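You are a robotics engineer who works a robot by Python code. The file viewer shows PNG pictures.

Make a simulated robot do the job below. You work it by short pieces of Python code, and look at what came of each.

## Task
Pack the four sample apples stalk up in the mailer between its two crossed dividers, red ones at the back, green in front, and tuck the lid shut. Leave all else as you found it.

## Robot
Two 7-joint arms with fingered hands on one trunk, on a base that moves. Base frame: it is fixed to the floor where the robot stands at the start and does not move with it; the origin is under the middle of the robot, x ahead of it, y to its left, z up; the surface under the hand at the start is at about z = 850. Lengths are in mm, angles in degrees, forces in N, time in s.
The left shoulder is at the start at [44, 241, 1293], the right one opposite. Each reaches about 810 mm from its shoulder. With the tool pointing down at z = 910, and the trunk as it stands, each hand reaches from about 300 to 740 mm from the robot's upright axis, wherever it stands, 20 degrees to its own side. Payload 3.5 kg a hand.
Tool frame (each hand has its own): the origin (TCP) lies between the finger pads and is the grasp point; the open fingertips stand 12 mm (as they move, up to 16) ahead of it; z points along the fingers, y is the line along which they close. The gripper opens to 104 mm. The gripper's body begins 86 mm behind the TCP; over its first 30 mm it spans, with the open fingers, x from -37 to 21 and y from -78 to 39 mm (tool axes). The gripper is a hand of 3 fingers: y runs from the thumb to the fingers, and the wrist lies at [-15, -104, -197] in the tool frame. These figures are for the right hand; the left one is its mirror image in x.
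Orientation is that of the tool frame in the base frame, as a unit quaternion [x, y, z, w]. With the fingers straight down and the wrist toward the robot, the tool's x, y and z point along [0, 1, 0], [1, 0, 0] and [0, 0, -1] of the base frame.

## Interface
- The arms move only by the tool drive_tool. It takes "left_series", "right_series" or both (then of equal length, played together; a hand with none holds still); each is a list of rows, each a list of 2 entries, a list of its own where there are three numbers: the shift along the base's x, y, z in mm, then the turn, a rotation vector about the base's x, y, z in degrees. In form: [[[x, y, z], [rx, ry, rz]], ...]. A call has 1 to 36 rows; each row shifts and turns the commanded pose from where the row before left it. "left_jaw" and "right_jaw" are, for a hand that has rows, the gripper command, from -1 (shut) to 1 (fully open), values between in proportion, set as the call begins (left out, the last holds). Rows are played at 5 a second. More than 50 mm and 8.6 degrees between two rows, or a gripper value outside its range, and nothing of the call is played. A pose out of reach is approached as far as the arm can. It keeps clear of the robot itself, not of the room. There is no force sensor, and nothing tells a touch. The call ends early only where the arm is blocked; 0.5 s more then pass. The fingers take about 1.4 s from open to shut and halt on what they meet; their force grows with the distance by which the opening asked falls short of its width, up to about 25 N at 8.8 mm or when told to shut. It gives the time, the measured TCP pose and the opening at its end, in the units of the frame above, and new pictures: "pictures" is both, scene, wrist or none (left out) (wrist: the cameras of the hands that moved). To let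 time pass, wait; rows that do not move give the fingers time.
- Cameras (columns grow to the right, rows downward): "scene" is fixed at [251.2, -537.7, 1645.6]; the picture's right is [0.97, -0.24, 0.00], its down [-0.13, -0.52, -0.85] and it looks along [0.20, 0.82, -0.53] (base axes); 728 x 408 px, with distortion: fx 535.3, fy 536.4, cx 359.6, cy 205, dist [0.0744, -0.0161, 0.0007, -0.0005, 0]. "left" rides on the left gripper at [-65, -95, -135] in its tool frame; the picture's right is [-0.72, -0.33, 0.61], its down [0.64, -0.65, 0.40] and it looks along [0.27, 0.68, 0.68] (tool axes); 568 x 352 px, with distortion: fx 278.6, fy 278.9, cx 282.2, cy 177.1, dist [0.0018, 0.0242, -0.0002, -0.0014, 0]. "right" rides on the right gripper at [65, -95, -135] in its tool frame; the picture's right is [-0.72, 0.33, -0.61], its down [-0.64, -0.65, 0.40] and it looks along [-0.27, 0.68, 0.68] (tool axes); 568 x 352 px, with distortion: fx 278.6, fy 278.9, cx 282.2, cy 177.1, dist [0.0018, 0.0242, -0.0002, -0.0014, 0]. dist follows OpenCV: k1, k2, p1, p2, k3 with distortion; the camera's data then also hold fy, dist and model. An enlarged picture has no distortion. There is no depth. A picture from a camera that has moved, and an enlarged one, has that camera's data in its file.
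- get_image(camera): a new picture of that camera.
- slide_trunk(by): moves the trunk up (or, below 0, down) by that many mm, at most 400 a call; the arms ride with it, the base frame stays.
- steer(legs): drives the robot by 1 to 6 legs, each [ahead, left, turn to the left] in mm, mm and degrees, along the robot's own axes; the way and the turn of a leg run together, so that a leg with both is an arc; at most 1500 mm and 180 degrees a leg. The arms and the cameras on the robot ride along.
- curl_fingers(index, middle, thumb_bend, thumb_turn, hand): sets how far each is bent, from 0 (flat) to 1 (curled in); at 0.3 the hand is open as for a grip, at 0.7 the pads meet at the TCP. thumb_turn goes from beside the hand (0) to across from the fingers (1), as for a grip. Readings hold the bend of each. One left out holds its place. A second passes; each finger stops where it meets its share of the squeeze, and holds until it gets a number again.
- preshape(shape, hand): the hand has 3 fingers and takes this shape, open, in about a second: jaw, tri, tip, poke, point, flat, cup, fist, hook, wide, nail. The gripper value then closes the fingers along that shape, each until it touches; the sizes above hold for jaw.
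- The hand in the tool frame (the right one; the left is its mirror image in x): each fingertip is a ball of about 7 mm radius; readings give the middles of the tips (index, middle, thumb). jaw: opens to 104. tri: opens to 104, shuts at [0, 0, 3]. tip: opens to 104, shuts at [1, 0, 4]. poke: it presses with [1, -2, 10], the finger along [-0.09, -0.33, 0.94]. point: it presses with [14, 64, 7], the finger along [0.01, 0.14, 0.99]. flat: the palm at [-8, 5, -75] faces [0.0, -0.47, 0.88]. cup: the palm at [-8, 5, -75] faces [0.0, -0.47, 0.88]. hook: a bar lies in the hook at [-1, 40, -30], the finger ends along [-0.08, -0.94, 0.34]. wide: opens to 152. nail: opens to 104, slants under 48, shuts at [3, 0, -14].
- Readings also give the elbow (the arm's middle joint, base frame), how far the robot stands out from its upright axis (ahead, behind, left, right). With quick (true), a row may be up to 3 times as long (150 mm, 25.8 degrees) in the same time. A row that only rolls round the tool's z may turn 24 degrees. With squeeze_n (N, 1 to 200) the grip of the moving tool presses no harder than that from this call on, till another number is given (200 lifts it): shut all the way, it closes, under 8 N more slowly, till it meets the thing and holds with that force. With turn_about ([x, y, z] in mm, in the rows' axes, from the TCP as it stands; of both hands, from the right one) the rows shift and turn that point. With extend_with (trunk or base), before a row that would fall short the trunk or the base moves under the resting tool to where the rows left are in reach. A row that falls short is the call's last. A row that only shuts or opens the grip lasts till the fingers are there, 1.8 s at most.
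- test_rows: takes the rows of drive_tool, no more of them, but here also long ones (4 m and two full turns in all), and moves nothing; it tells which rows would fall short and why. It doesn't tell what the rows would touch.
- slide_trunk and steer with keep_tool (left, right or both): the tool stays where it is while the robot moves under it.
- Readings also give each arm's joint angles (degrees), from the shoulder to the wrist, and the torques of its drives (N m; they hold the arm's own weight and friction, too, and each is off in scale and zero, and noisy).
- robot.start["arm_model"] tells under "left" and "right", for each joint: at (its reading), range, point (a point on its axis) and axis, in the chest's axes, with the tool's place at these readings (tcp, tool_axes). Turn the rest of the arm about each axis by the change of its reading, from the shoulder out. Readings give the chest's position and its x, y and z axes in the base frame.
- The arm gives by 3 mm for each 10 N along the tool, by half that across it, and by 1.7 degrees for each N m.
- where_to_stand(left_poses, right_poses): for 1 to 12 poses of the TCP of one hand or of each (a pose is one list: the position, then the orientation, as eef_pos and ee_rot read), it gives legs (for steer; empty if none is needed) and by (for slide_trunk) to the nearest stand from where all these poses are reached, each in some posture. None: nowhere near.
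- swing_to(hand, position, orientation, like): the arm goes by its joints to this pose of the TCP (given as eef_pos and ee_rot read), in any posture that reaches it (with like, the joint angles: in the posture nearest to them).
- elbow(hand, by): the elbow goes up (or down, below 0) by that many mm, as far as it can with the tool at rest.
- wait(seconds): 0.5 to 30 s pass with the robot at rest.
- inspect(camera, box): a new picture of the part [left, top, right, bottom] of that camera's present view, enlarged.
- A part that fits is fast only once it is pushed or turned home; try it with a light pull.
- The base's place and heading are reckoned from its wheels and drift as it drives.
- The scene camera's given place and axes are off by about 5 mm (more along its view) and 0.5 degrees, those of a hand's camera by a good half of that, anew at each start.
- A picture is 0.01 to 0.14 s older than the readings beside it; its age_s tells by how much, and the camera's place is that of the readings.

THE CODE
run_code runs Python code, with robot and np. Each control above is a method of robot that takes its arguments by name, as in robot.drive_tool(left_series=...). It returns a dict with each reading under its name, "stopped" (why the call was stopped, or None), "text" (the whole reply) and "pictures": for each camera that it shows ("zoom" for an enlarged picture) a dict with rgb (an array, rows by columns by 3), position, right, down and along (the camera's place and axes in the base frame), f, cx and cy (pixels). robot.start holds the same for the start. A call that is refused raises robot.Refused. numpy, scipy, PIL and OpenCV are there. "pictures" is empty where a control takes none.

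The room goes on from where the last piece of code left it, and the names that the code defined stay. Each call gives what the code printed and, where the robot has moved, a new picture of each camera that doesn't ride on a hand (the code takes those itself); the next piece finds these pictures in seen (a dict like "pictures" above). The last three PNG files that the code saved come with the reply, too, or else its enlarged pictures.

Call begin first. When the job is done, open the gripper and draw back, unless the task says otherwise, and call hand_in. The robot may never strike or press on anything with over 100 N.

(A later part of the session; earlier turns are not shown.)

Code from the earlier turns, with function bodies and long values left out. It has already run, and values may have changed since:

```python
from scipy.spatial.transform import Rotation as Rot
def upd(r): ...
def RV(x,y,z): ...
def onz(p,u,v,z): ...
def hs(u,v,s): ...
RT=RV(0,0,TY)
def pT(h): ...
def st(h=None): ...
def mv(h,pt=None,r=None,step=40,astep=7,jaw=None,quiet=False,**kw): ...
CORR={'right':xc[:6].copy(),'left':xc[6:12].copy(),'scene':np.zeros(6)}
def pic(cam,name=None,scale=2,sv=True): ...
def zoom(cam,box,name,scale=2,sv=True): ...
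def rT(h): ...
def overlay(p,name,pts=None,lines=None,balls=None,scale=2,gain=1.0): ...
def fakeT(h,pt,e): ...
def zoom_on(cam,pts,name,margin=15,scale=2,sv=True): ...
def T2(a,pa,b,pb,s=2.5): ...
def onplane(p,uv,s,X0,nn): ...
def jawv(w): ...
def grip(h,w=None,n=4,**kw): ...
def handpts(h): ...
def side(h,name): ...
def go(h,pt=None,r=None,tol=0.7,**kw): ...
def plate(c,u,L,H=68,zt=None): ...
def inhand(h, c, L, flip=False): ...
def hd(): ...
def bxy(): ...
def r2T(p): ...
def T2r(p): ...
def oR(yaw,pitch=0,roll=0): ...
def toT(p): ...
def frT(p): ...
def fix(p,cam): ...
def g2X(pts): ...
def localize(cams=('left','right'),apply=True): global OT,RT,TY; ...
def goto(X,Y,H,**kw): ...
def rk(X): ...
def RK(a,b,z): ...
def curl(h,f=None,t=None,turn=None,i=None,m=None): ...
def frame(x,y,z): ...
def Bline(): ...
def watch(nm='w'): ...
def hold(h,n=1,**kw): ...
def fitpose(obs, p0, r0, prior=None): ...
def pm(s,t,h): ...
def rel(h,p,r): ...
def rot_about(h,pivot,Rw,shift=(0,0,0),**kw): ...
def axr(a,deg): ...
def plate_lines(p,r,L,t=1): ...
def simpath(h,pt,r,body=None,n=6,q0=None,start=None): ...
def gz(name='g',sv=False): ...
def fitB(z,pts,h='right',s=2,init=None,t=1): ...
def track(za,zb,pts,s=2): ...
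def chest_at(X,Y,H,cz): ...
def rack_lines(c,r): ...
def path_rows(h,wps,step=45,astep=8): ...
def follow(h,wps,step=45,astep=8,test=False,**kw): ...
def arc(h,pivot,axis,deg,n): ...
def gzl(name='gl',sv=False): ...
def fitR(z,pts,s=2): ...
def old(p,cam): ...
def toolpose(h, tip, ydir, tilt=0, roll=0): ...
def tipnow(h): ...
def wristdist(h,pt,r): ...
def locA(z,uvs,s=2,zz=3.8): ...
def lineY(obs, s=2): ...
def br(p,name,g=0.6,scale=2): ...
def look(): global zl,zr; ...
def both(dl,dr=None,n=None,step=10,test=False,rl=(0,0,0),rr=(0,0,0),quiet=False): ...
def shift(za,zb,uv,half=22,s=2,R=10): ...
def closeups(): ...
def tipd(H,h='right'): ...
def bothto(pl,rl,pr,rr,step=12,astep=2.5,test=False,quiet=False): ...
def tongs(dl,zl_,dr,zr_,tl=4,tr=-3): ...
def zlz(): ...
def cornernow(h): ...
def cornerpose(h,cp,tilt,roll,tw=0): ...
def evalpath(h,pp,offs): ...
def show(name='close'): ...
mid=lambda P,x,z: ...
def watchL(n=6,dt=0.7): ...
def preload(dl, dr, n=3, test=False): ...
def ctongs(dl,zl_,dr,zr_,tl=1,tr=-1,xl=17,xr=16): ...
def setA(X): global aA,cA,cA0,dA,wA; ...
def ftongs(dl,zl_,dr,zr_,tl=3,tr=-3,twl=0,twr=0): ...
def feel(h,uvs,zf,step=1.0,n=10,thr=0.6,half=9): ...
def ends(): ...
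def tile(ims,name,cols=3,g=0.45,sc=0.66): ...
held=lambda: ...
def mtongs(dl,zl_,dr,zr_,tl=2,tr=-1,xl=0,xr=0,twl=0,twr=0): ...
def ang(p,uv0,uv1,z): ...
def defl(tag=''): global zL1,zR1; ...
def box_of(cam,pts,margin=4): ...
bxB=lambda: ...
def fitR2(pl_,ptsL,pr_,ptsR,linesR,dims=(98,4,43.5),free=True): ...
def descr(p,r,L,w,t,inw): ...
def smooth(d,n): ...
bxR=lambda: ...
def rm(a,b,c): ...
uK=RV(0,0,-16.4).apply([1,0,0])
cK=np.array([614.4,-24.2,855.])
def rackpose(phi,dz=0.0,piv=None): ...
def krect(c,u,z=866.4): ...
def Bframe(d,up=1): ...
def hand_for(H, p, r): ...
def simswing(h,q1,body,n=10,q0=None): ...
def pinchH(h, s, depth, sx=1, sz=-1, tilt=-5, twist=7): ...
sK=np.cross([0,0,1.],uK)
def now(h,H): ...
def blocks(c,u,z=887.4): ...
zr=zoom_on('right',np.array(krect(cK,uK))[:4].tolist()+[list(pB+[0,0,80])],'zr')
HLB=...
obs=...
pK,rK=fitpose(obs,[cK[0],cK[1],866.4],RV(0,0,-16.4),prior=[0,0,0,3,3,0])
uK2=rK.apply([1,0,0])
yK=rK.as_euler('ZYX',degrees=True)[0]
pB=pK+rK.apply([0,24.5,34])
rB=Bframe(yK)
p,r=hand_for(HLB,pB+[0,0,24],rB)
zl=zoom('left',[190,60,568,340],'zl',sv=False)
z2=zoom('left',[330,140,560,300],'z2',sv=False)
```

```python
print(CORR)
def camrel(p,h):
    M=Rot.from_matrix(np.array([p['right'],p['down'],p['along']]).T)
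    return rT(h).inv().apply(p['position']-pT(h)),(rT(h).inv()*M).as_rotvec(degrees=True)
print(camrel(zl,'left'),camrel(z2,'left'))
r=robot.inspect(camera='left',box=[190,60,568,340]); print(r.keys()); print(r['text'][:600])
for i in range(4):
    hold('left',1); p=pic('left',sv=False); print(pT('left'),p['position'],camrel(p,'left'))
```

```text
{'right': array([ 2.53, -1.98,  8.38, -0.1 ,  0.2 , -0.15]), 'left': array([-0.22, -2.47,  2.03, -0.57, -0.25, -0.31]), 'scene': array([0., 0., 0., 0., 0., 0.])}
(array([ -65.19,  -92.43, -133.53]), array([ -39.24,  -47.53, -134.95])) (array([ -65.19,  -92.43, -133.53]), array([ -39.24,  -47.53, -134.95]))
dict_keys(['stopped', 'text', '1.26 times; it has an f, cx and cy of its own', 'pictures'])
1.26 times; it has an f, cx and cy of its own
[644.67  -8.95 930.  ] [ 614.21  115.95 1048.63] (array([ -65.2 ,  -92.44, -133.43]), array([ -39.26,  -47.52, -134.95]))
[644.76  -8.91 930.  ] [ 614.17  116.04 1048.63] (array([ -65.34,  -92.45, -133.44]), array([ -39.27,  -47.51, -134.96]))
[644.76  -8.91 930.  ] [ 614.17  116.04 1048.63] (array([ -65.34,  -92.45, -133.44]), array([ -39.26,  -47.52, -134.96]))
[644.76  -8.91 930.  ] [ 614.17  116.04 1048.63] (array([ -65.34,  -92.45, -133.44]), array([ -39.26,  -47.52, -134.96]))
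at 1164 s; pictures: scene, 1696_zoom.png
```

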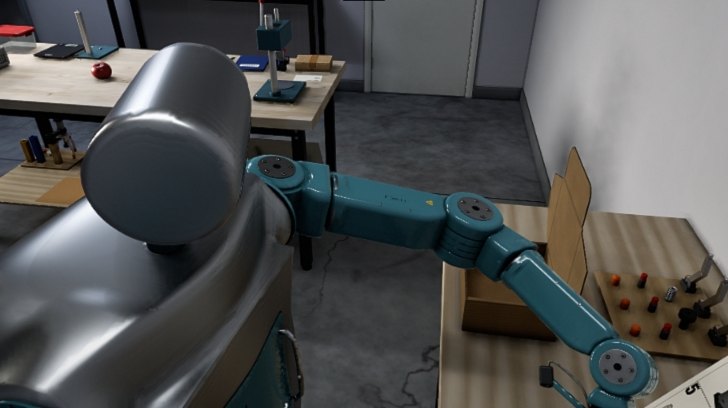

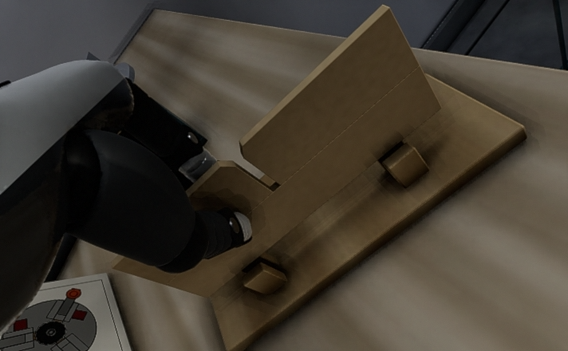

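```python
def camR(p): return Rot.from_matrix(np.array([p['right'],p['down'],p['along']]).T)
MOUNT={}
for h,sx in (('left',-1),('right',1)):
    p=pic(h,sv=False); R0=rT(h).inv()*camR(p)
    MOUNT[h]=(np.array([65.*sx,-95,-135])+R0.apply(CORR[h][:3]),R0); print(h,MOUNT[h][0],camrel(p,h)[0])
def vt(p):
    m,R0=MOUNT[p['cam']]; r=camR(p)*R0.inv(); return p['position']-r.apply(m),r
def vnow(p,H): t,r=vt(p); return t+r.apply(H[0]),r*H[1]
def vrel(p,pp,rr): t,r=vt(p); return r.inv().apply(pp-t),r.inv()*rr
def nudge(h,d=(0,0,0),rv=(0,0,0),n=None,step=6,about=None,quiet=True,**kw):
    d=RT.apply(np.array(d,float)); rv=RT.apply(np.array(rv,float))
    n=n or int(np.ceil(max(np.linalg.norm(d)/step,np.linalg.norm(rv)/3,1)))
    if about is not None: kw['turn_about']=RT.apply(np.array(about,float)-pT(h)).tolist()
    res=upd(robot.drive_tool(**{h+'_series':[[(d/n).tolist(),(rv/n).tolist()]]*n},**kw))
    bad=[l for l in res['text'].split('\n') if 'reach' in l]
    if bad or res['stopped']: print('!!',bad,res['stopped']); raise RuntimeError('short')
    if not quiet: st(h)
def pnames(L,t=1):
    return dict(a=pm(-L/2,t,34),b=pm(-6.5,t,34),c=pm(6.5,t,34),d=pm(2.4,t,0),e=pm(L/2,t,34),f=pm(L/2,t,0),g=pm(L/2,t,-34),k=pm(-2.4,t,0),m=pm(-L/2,t,-34),n=pm(-L/2,t,0))
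def fitP(z,pts,H,L,t=1,s=2):
    N=pnames(L,t); p,r=fitpose([(z,N[k],uv,s) for k,uv in pts.items()],*vnow(z,H))
    H=vrel(z,p,r); print('in hand: centre',H[0],'long',H[1].apply([1,0,0]),'width',H[1].apply([0,0,1]),'| T',p,r.as_euler('ZYX',degrees=True)); return H
HLB=fitP(zl,dict(a=(781,19),b=(484,291),c=(443,333),d=(548,383),k=(562,373),e=(224,535),g=(414,597),m=(884,217),n=(839,134)),HLB,162)
p_,r_=vnow(zl,HLB)
for s_ in (-50,50): print(s_,rK.inv().apply(p_+r_.apply([s_,0,-34])-pK))
print(onz(zl,*hs(858,340,2),pK[2]),pK+rK.apply([-57,32.5,0]))
```

```text
left [ -65.84  -91.92 -134.74] [ -65.34  -92.45 -133.44]
right [  62.18  -87.14 -131.71] [  61.41  -89.08 -129.58]
fit rms 0.62 max 1.3
in hand: centre [-29.38   0.87   8.  ] long [ 1.   -0.05  0.01] width [ 0.02  0.13 -0.99] | T [616.98  -1.47 920.06] [-15.84  -0.43   0.17]
-50 [-48.19  25.38  22.74]
50 [51.8  25.34 23.81]
[563.27  23.49 862.24] [562.69  21.96 863.13]
at 1164 s; pictures: none, as the robot has not moved
```

```python
def zlz2(): return zoom('left',[190,60,568,340],'zl',sv=False)
z0=zl
nudge('left',[0,0,-7],step=2); hold('left',2)
zl=zlz2(); print([shift(z0,zl,uv) for uv in ((548,378),(778,50))])
p_,r_=vnow(zl,HLB)
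for s_ in (-50,50): print(s_,rK.inv().apply(p_+r_.apply([s_,0,-34])-pK))
z2=zoom('left',[330,140,560,300],'z2',sv=False); br(z2,'z2')
```

```text
Traceback (most recent call last):
  File "code241", line 4, in <module>
    zl=zlz2(); print([shift(z0,zl,uv) for uv in ((548,378),(778,50))])
                      ~~~~~^^^^^^^^^^
  File "code118", line 6, in shift
    m=cv2.matchTemplate(w,t,cv2.TM_CCOEFF_NORMED); _,mx,_,(x,y)=cv2.minMaxLoc(m)
cv2.error: OpenCV(4.12.0) /io/opencv/modules/imgproc/src/templmatch.cpp:1179: error: (-215:Assertion failed) _img.size().height <= _templ.size().height && _img.size().width <= _templ.size().width in function 'matchTemplate'
at 1166 s; pictures: scene, 1710_zoom.png
```

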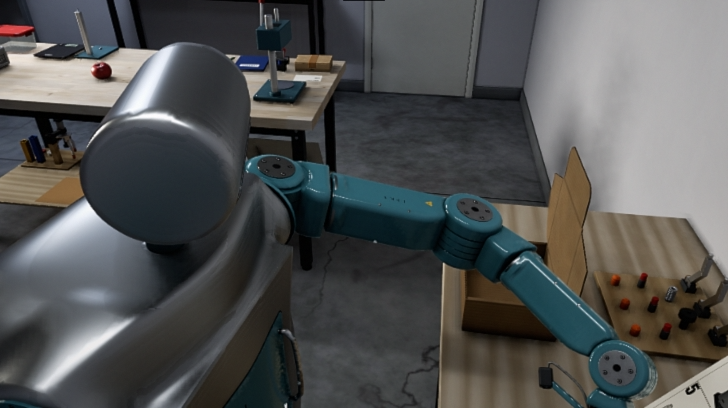

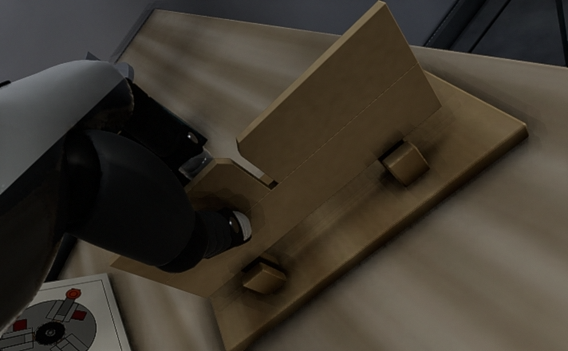

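```python
st('left'); print(vt(z0)[0],vt(zl)[0])
overlay(zl,'zl',lines=plate_lines(*vnow(zl,HLB),162)+blocks(pK,uK2,pK[2]+21),gain=1.6)
z2=zoom('left',[330,140,560,300],'z2',sv=False); br(z2,'z2')
zr=zoom_on('right',[pK+rK.apply([a,24.5,h_]) for a in(-70,70) for h_ in (0,40)],'zr'); br(zr,'zr')
```

```text
left T [644.5  -9.1 928.3] ypr [ 118.5    9.5 -129.9] w 0.0 q [82, 23, -90, 65, 123, -59, -74] elb [ 502.  303. 1165.] stop None
[645.26  -8.89 928.65] [645.57 -10.29 927.29]
at 1166 s; pictures: zl.png, z2.png, zr.png
```

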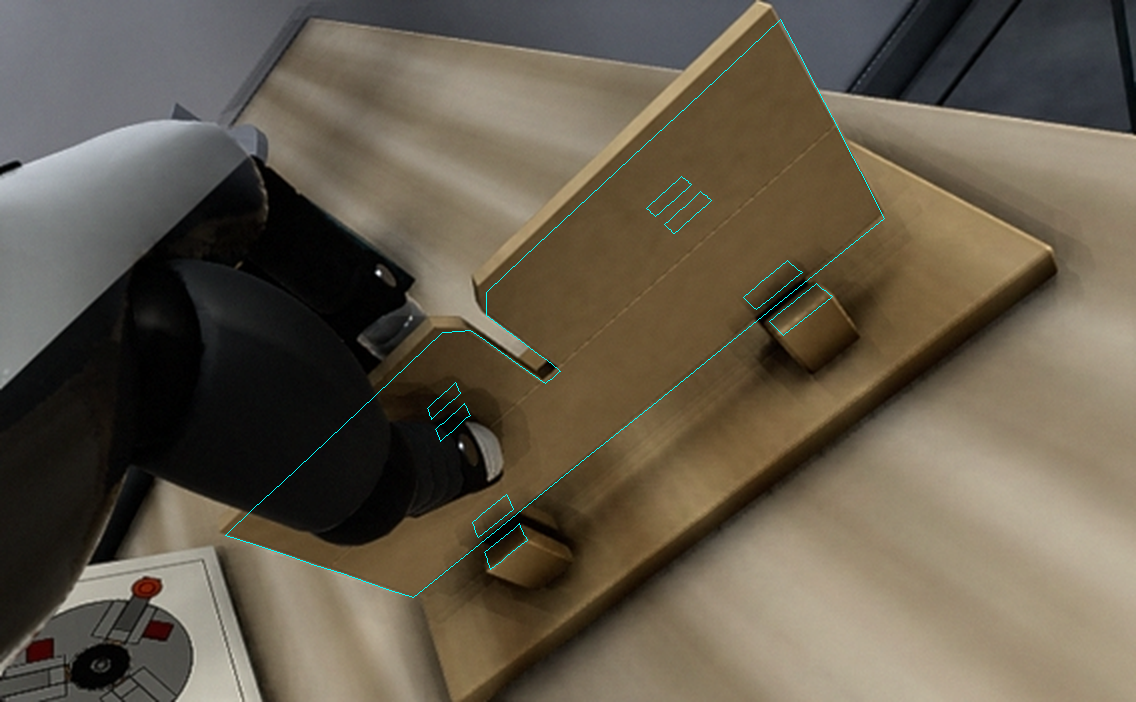

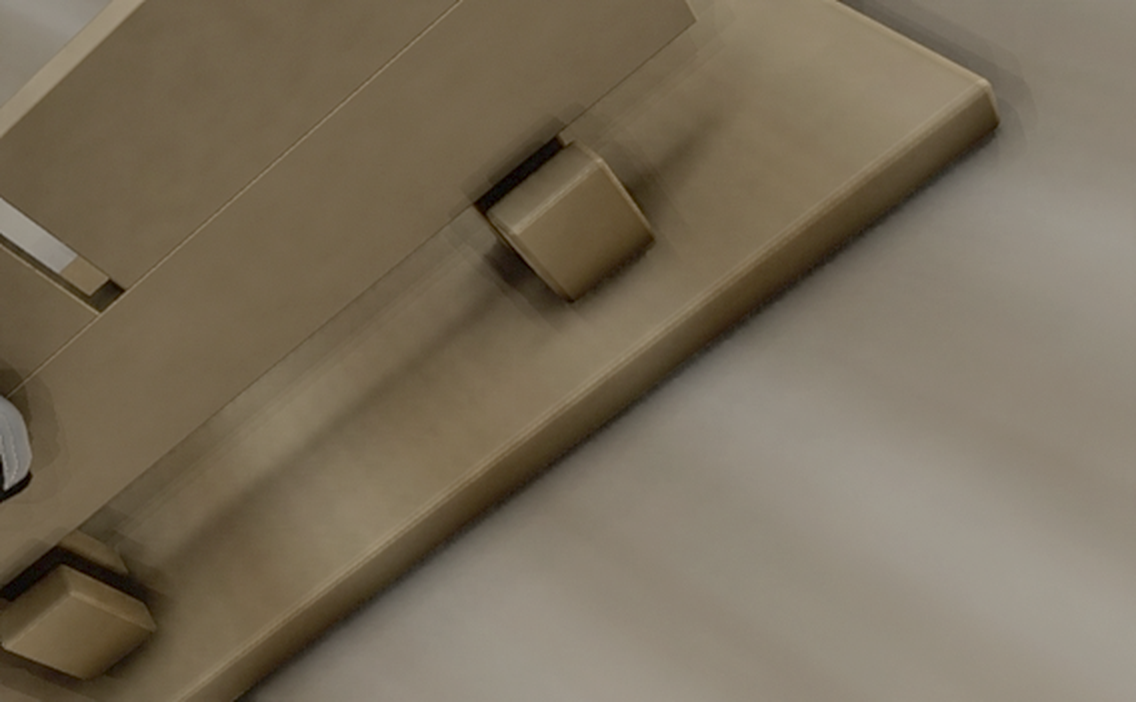

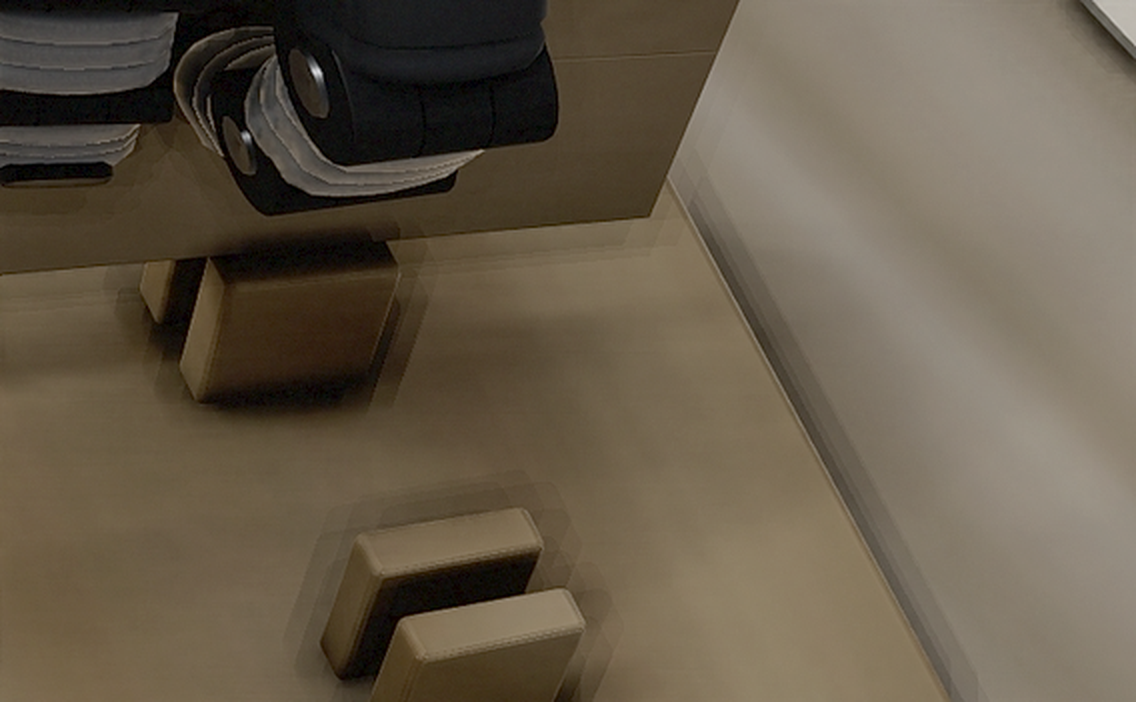

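```python
nudge('left',[0,0,7],step=3); nudge('left',2.0*sK,n=1); hold('left',2)
z0=zlz2(); print(vt(z0)[0])
nudge('left',[0,0,-4],step=2); hold('left',2)
zl=zlz2(); print(vt(zl)[0],[shift(z0,zl,uv) for uv in ((548,378),(820,150))])
z2=zoom('left',[330,140,560,300],'z2',sv=False); br(z2,'z2')
zr=zoom_on('right',[pK+rK.apply([a,24.5,h_]) for a in(-70,70) for h_ in (0,40)],'zr'); br(zr,'zr')
```

```text
[644.53  -7.66 929.73]
[643.29  -7.74 926.9 ] [array([ 1.37, -0.47,  0.89]), array([-1.36, -0.89,  0.93])]
at 1169 s; pictures: scene, z2.png, zr.png
```

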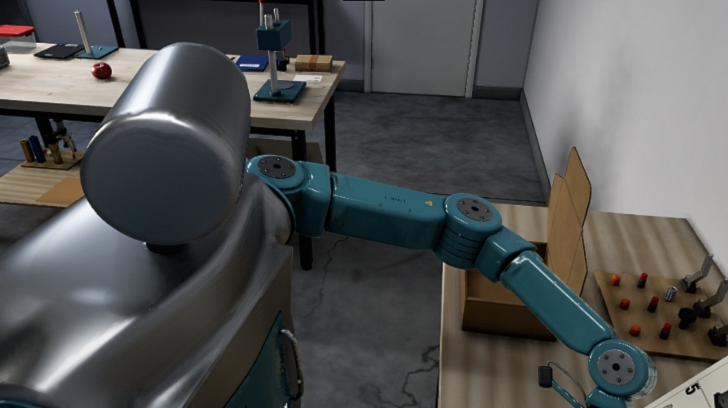

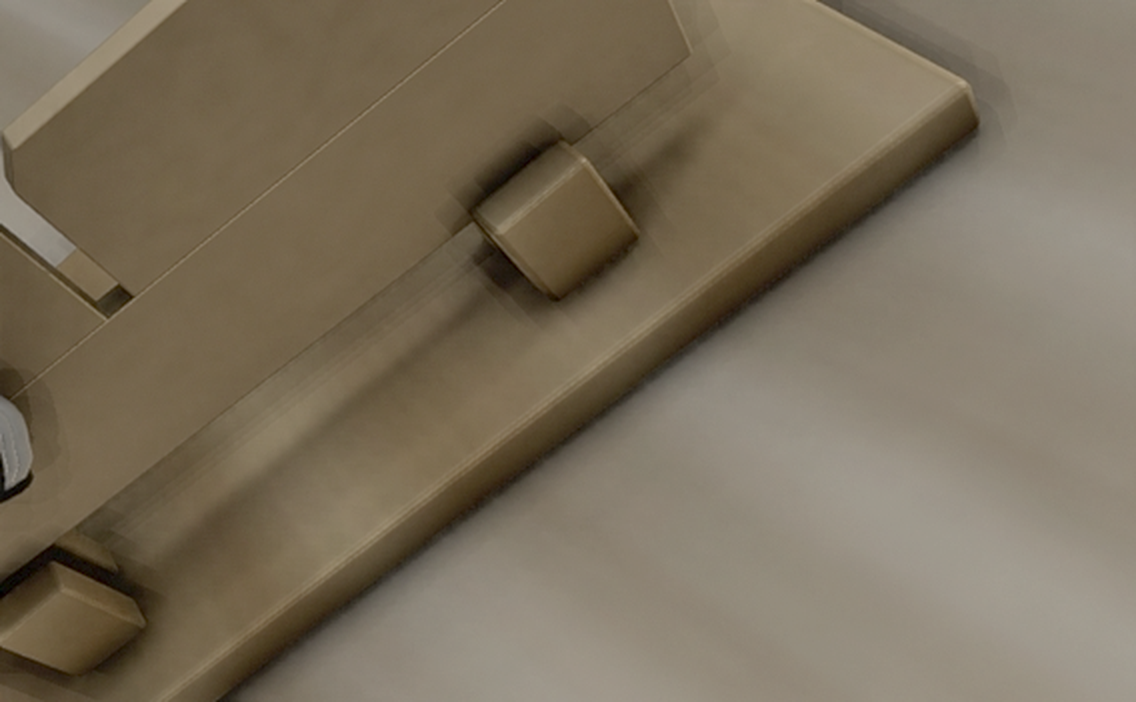

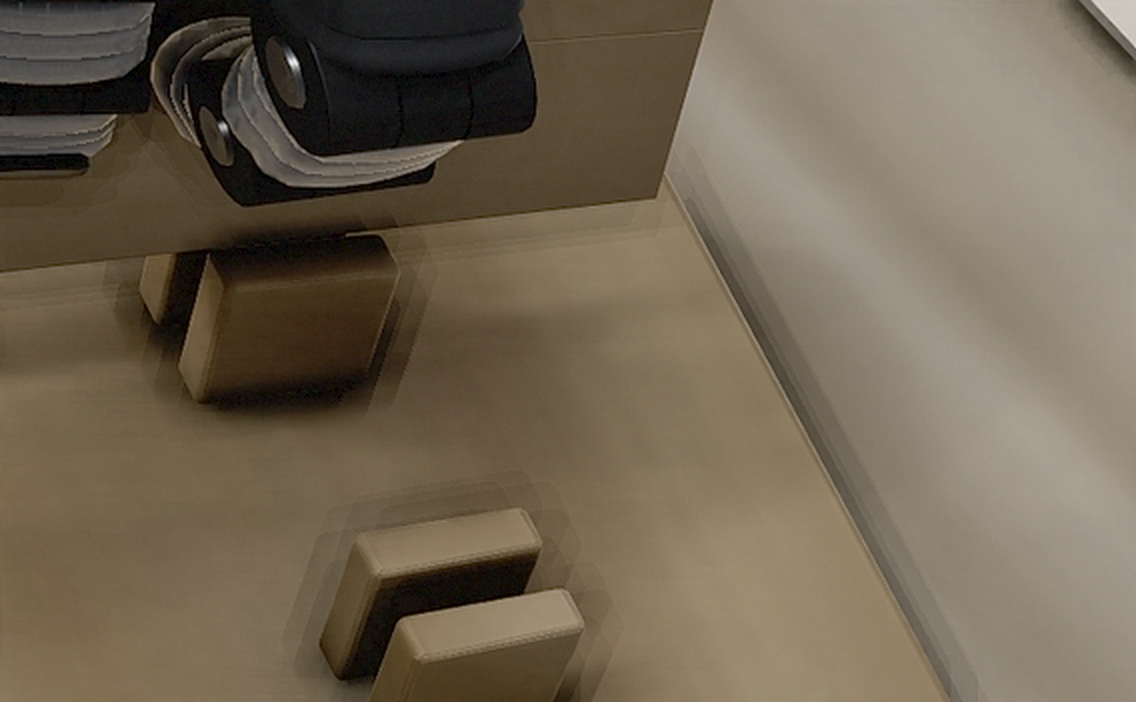

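```python
nudge('left',[0,0,2.5],n=1); nudge('left',1.3*sK,rv=[0,0,0.7],n=1); hold('left',1)
z0=zlz2(); print(vt(z0)[0])
nudge('left',[0,0,-5],step=2); hold('left',2)
zl=zlz2(); print(vt(zl)[0],[shift(z0,zl,uv) for uv in ((548,378),(820,150))])
z2=zoom('left',[330,140,560,300],'z2',sv=False); br(z2,'z2')
zr=zoom_on('right',[pK+rK.apply([a,24.5,h_]) for a in(-70,70) for h_ in (0,40)],'zr'); br(zr,'zr')
```

```text
[645.53  -6.42 928.37]
[644.28  -5.81 927.43] [array([ 1.45, -0.46,  0.85]), array([1.02, 1.93, 0.9 ])]
at 1171 s; pictures: scene, z2.png, zr.png
```

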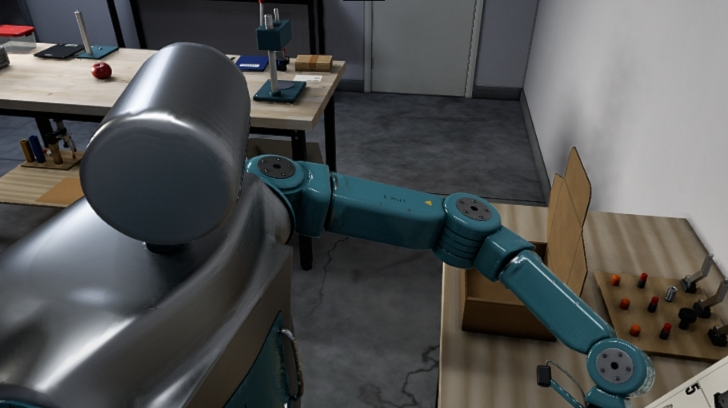

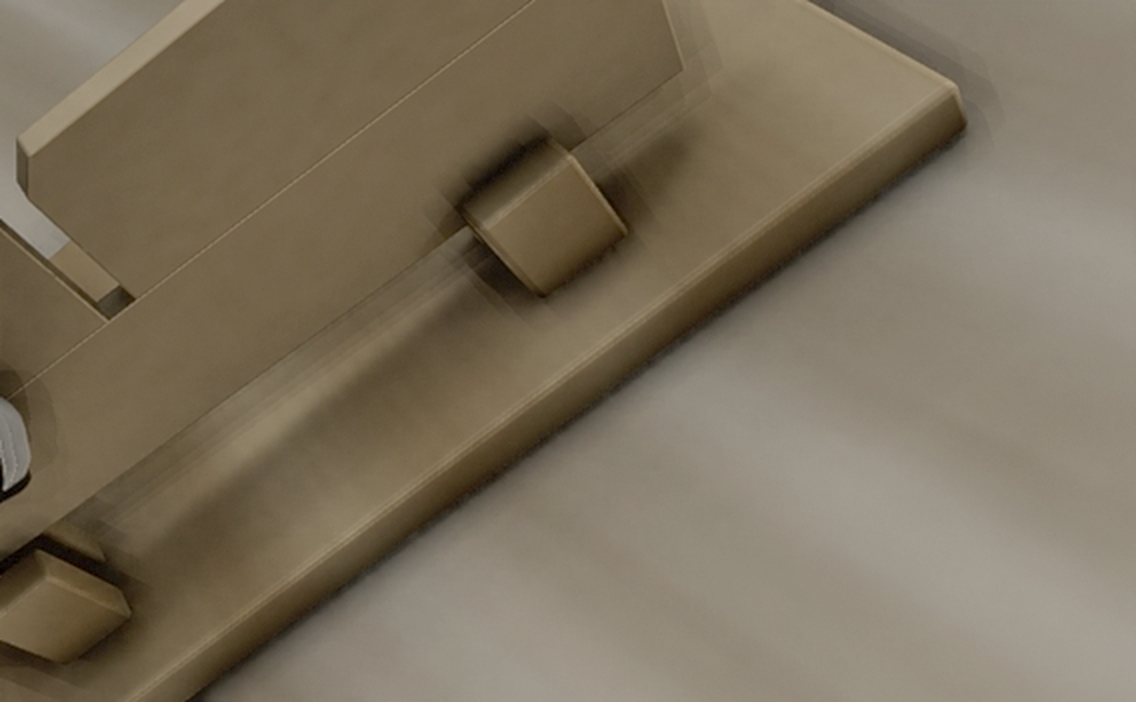

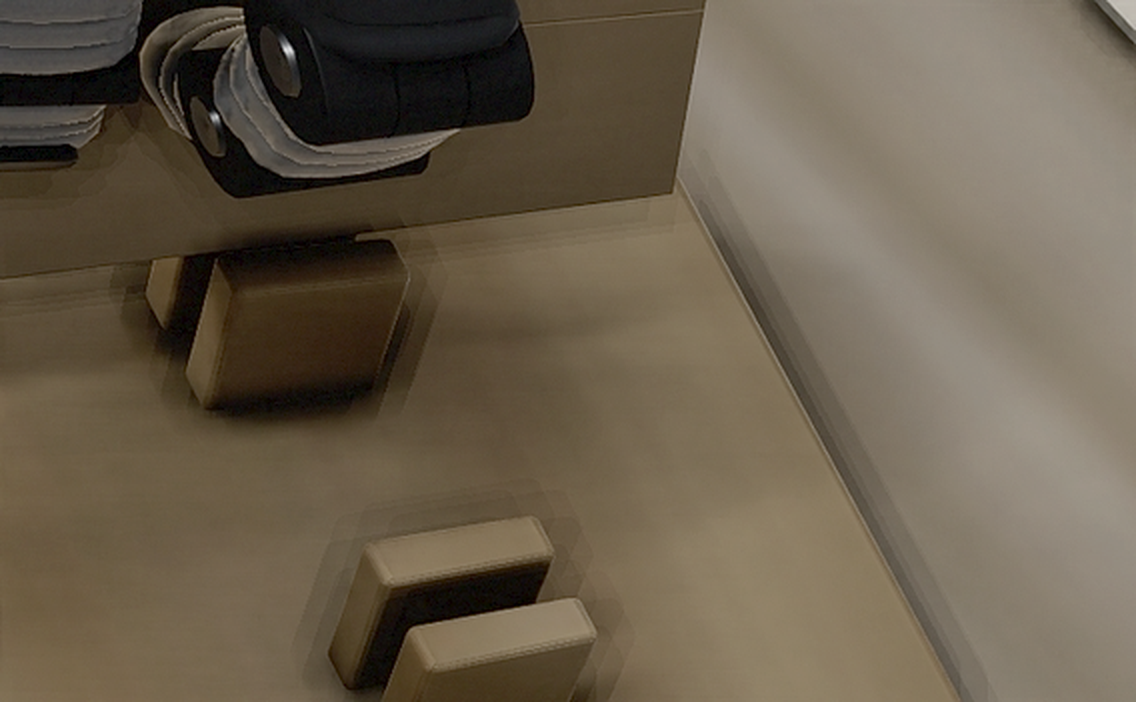

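```python
nudge('left',[0,0,7],step=2.5); hold('left',2)
z0=zlz2(); print(vt(z0)[0])
z2=zoom('left',[290,200,440,310],'z2',sv=False); br(z2,'z2')
zr=zoom_on('right',[pK+rK.apply([a,24.5,h_]) for a in(20,70) for h_ in (0,40)],'zr'); br(zr,'zr'); br(z0,'z0')
```

```text
[645.64  -7.13 929.16]
at 1173 s; pictures: scene, z2.png, zr.png, z0.png
```

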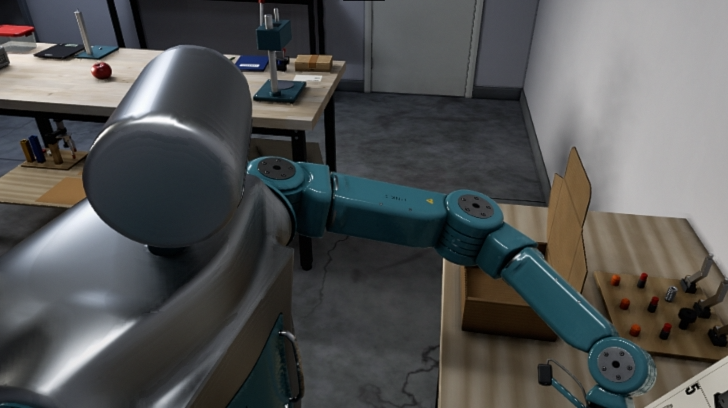

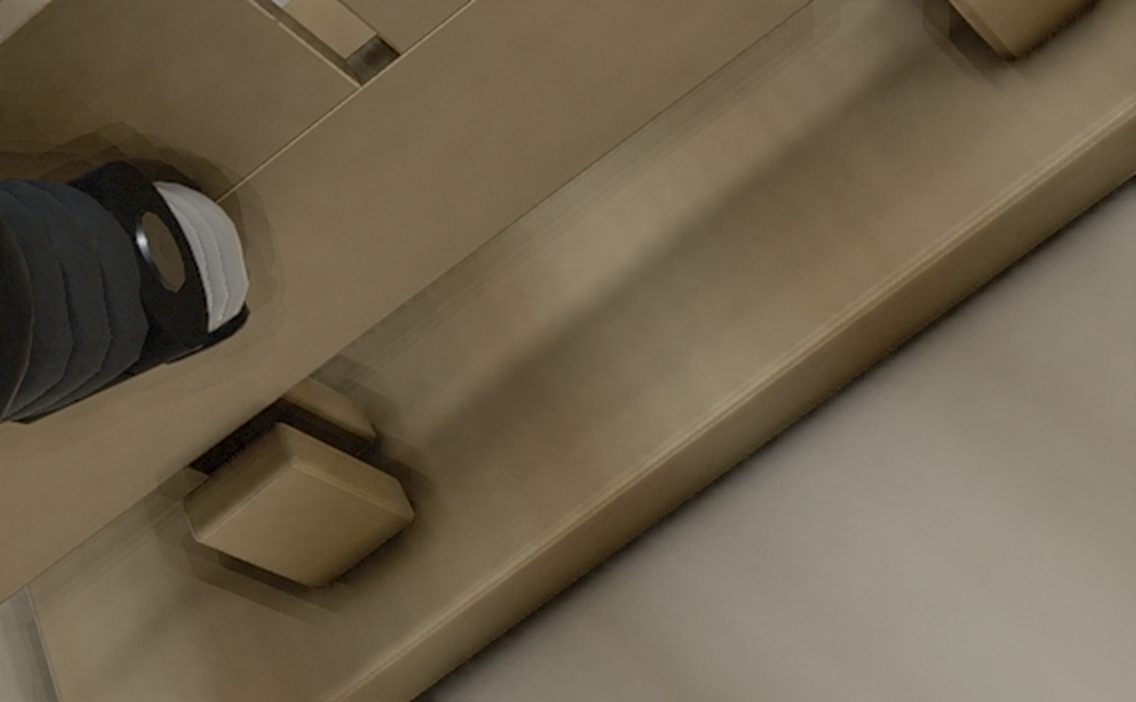

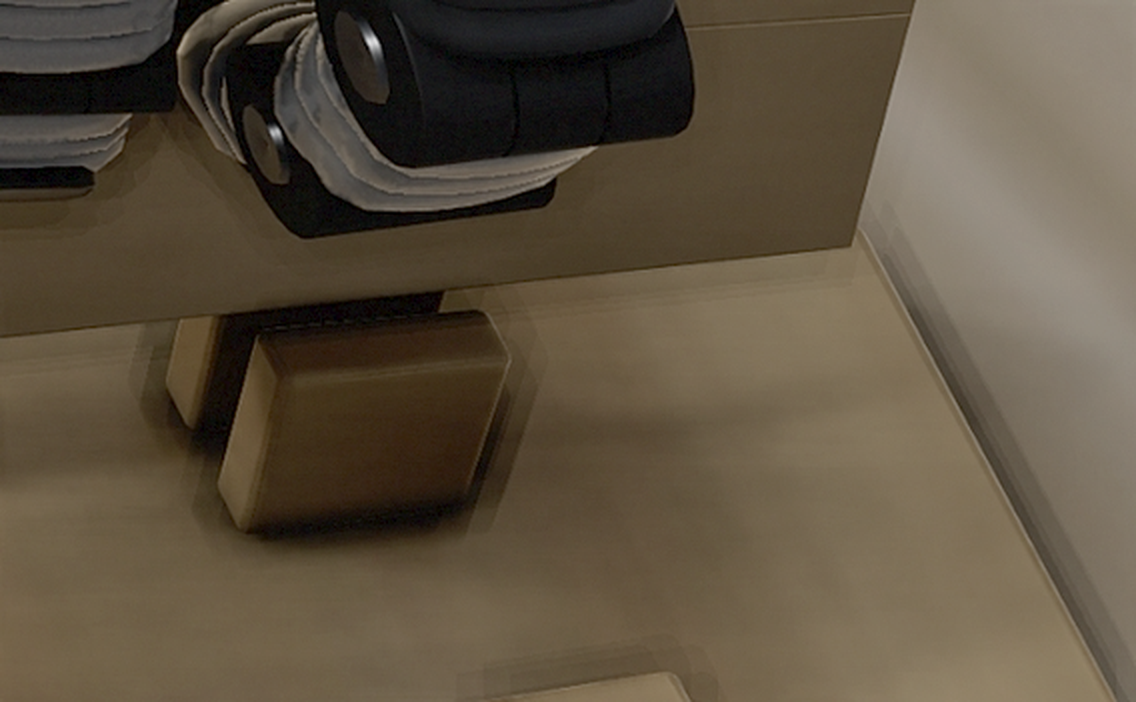

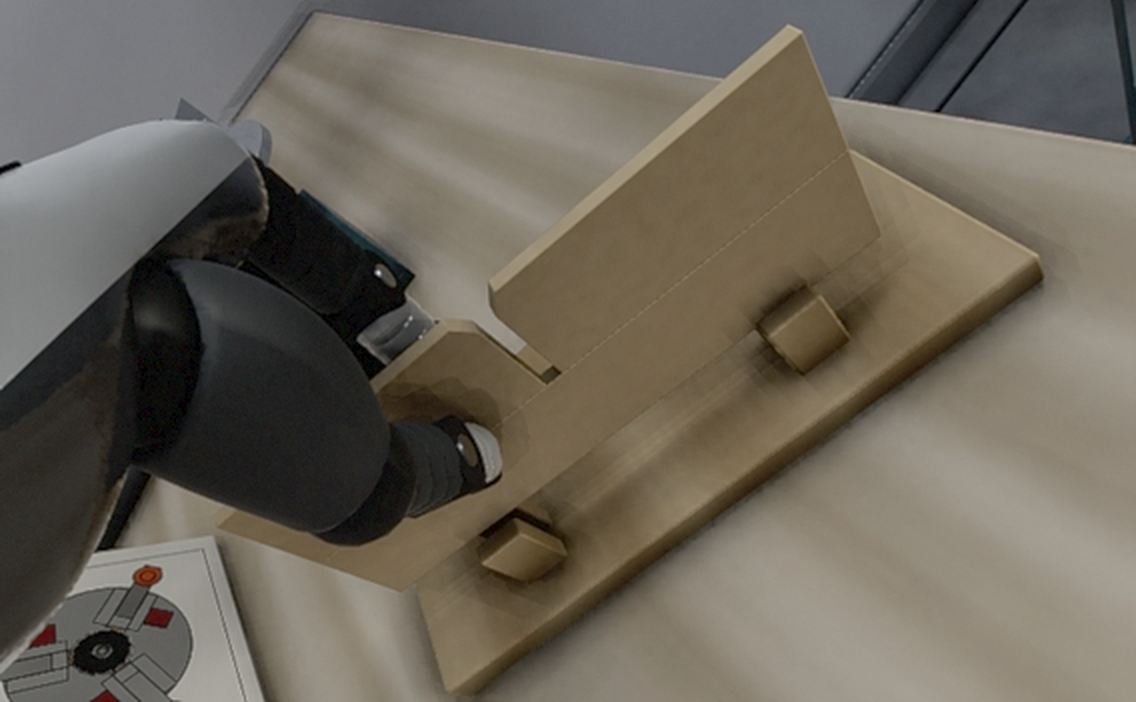

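```python
nudge('left',0.8*sK,n=1); hold('left',1)
nudge('left',[0,0,-6],step=1.5); hold('left',2)
zl=zlz2(); print(vt(zl)[0],[shift(z0,zl,uv) for uv in ((548,378),(820,150))])
zr=zoom_on('right',[pK+rK.apply([a,24.5,h_]) for a in(20,70) for h_ in (0,40)],'zr'); br(zr,'zr'); br(zl,'zl')
```

```text
[644.63  -6.4  926.62] [array([ 0.68, -1.07,  0.9 ]), array([-2.13, -2.61,  0.96])]
at 1175 s; pictures: scene, zr.png, zl.png
```

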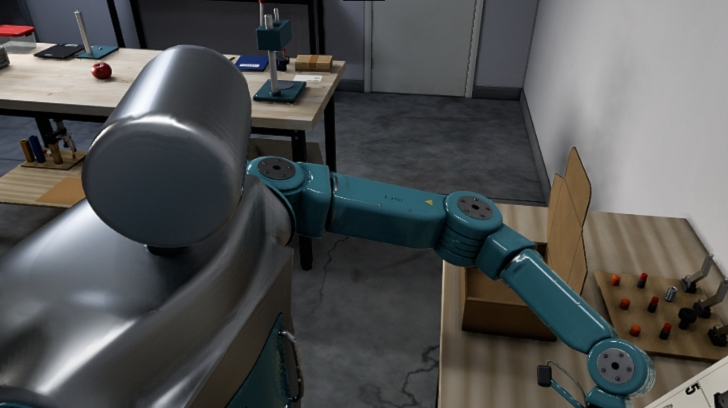

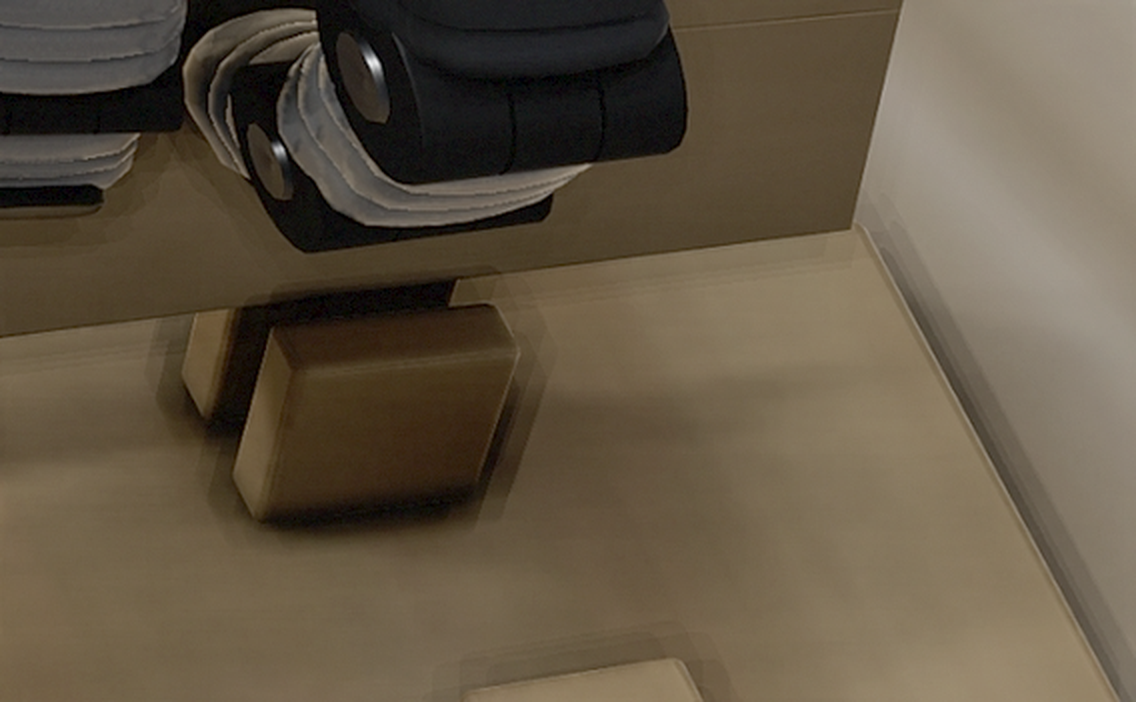

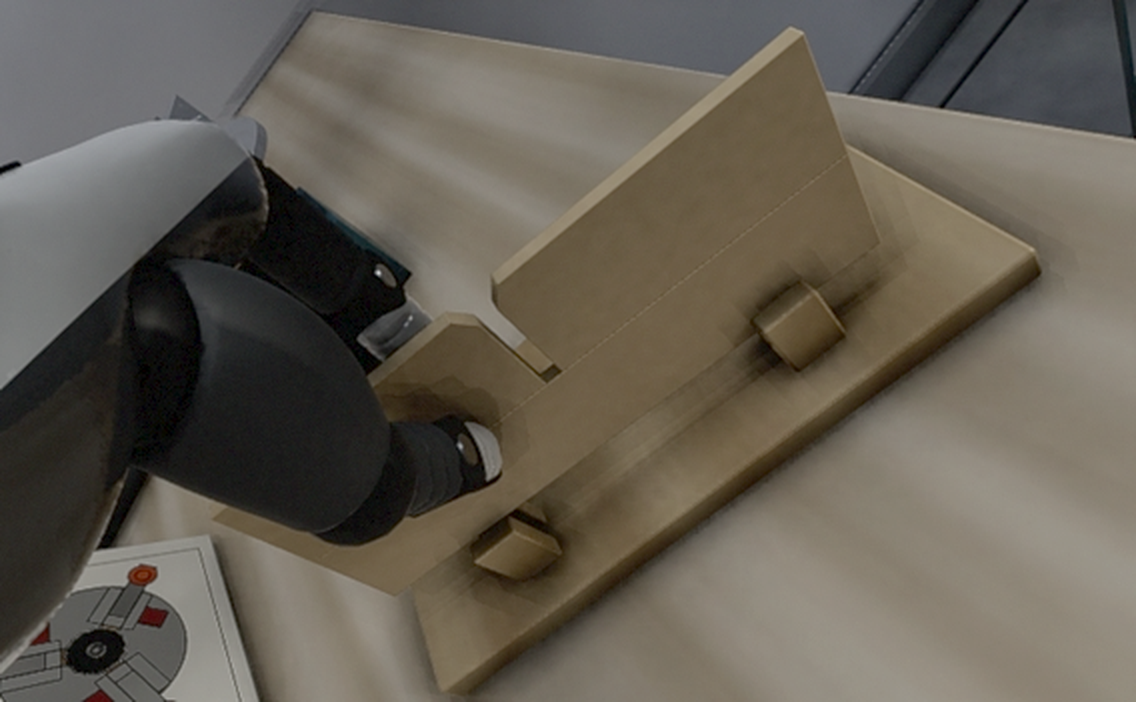

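```python
nudge('left',[0,0,5],step=2); nudge('left',-1.1*sK,n=1); hold('left',1)
Zb=[pK+rK.apply([a,24.5,h_]) for a in(20,70) for h_ in (0,40)]
zr=zoom_on('right',Zb,'zr0'); br(zr,'zr0')
nudge('left',[0,0,-5],step=1.25); hold('left',2)
zl=zlz2(); print(vt(zl)[0],[shift(z0,zl,uv) for uv in ((548,378),(820,150))])
zr=zoom_on('right',Zb,'zr'); br(zr,'zr'); br(zl,'zl')
```

```text
[645.33  -6.99 924.71] [array([-0.11, -0.21,  0.89]), array([ 0.02, -4.17,  0.97])]
at 1179 s; pictures: scene, zr0.png, zr.png, zl.png
```

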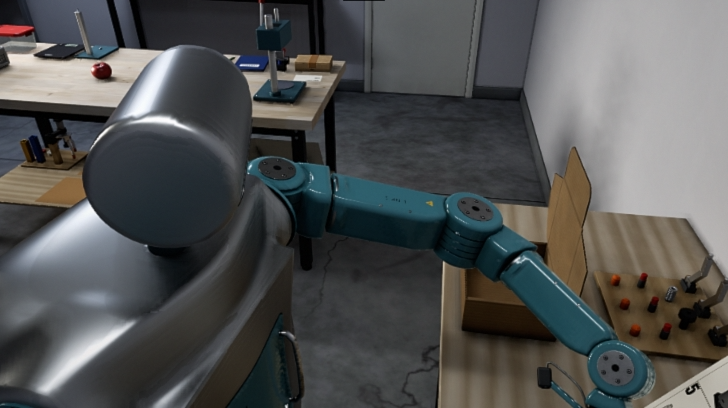

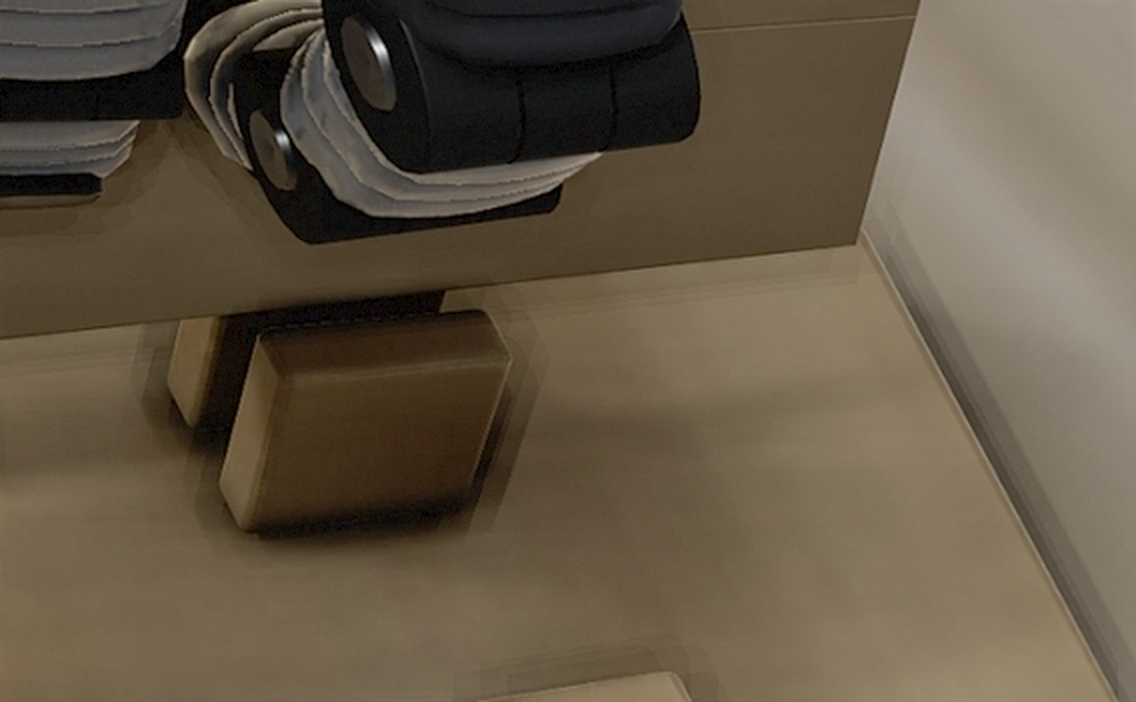

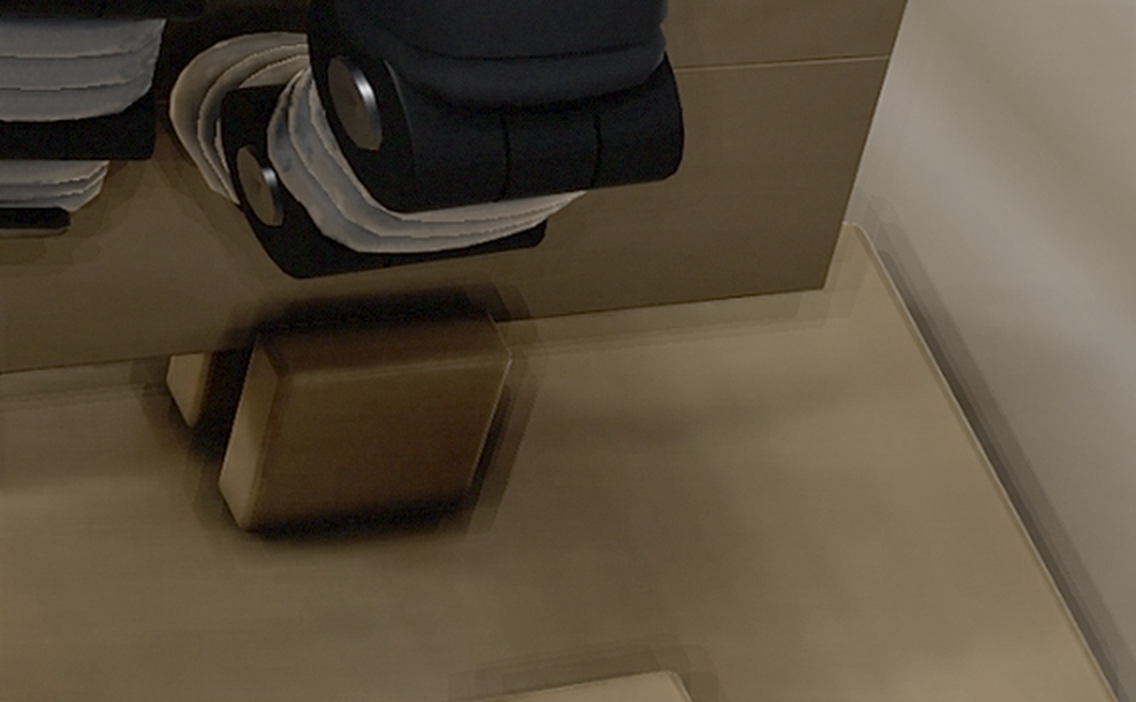

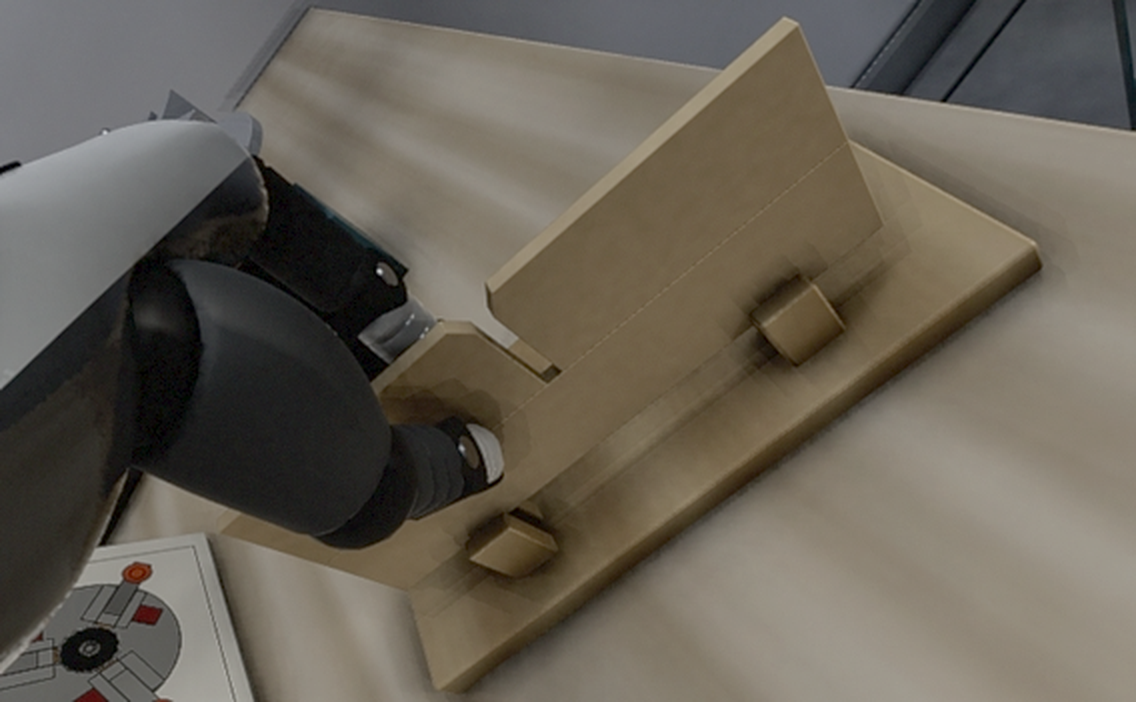

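```python
z0=zl
nudge('left',[0,0,-10],step=2); hold('left',1)
zl=zlz2(); print(vt(zl)[0],[shift(z0,zl,uv) for uv in ((548,378),(820,150))])
grip('left',30,n=3)
nudge('left',[0,0,60],step=12); hold('left',2)
zl=zlz2(); br(zl,'zl')
zr=zoom_on('right',[pK+rK.apply([a,24.5,h_]) for a in(-90,90) for h_ in (0,70)],'zr'); br(zr,'zr')
```

```text
[644.79  -8.36 913.23] [array([ 2.03, -0.29,  0.79]), array([ -4.58, -10.  ,   0.92])]
left w 30.4 [[-5.4, 21.8, 3.7], [10.1, 22.7, 4.1], [0.2, -22.3, 2.7]] [0.58, 0.59, 0.58, 1.0] None
at 1184 s; pictures: scene, zl.png, zr.png
```

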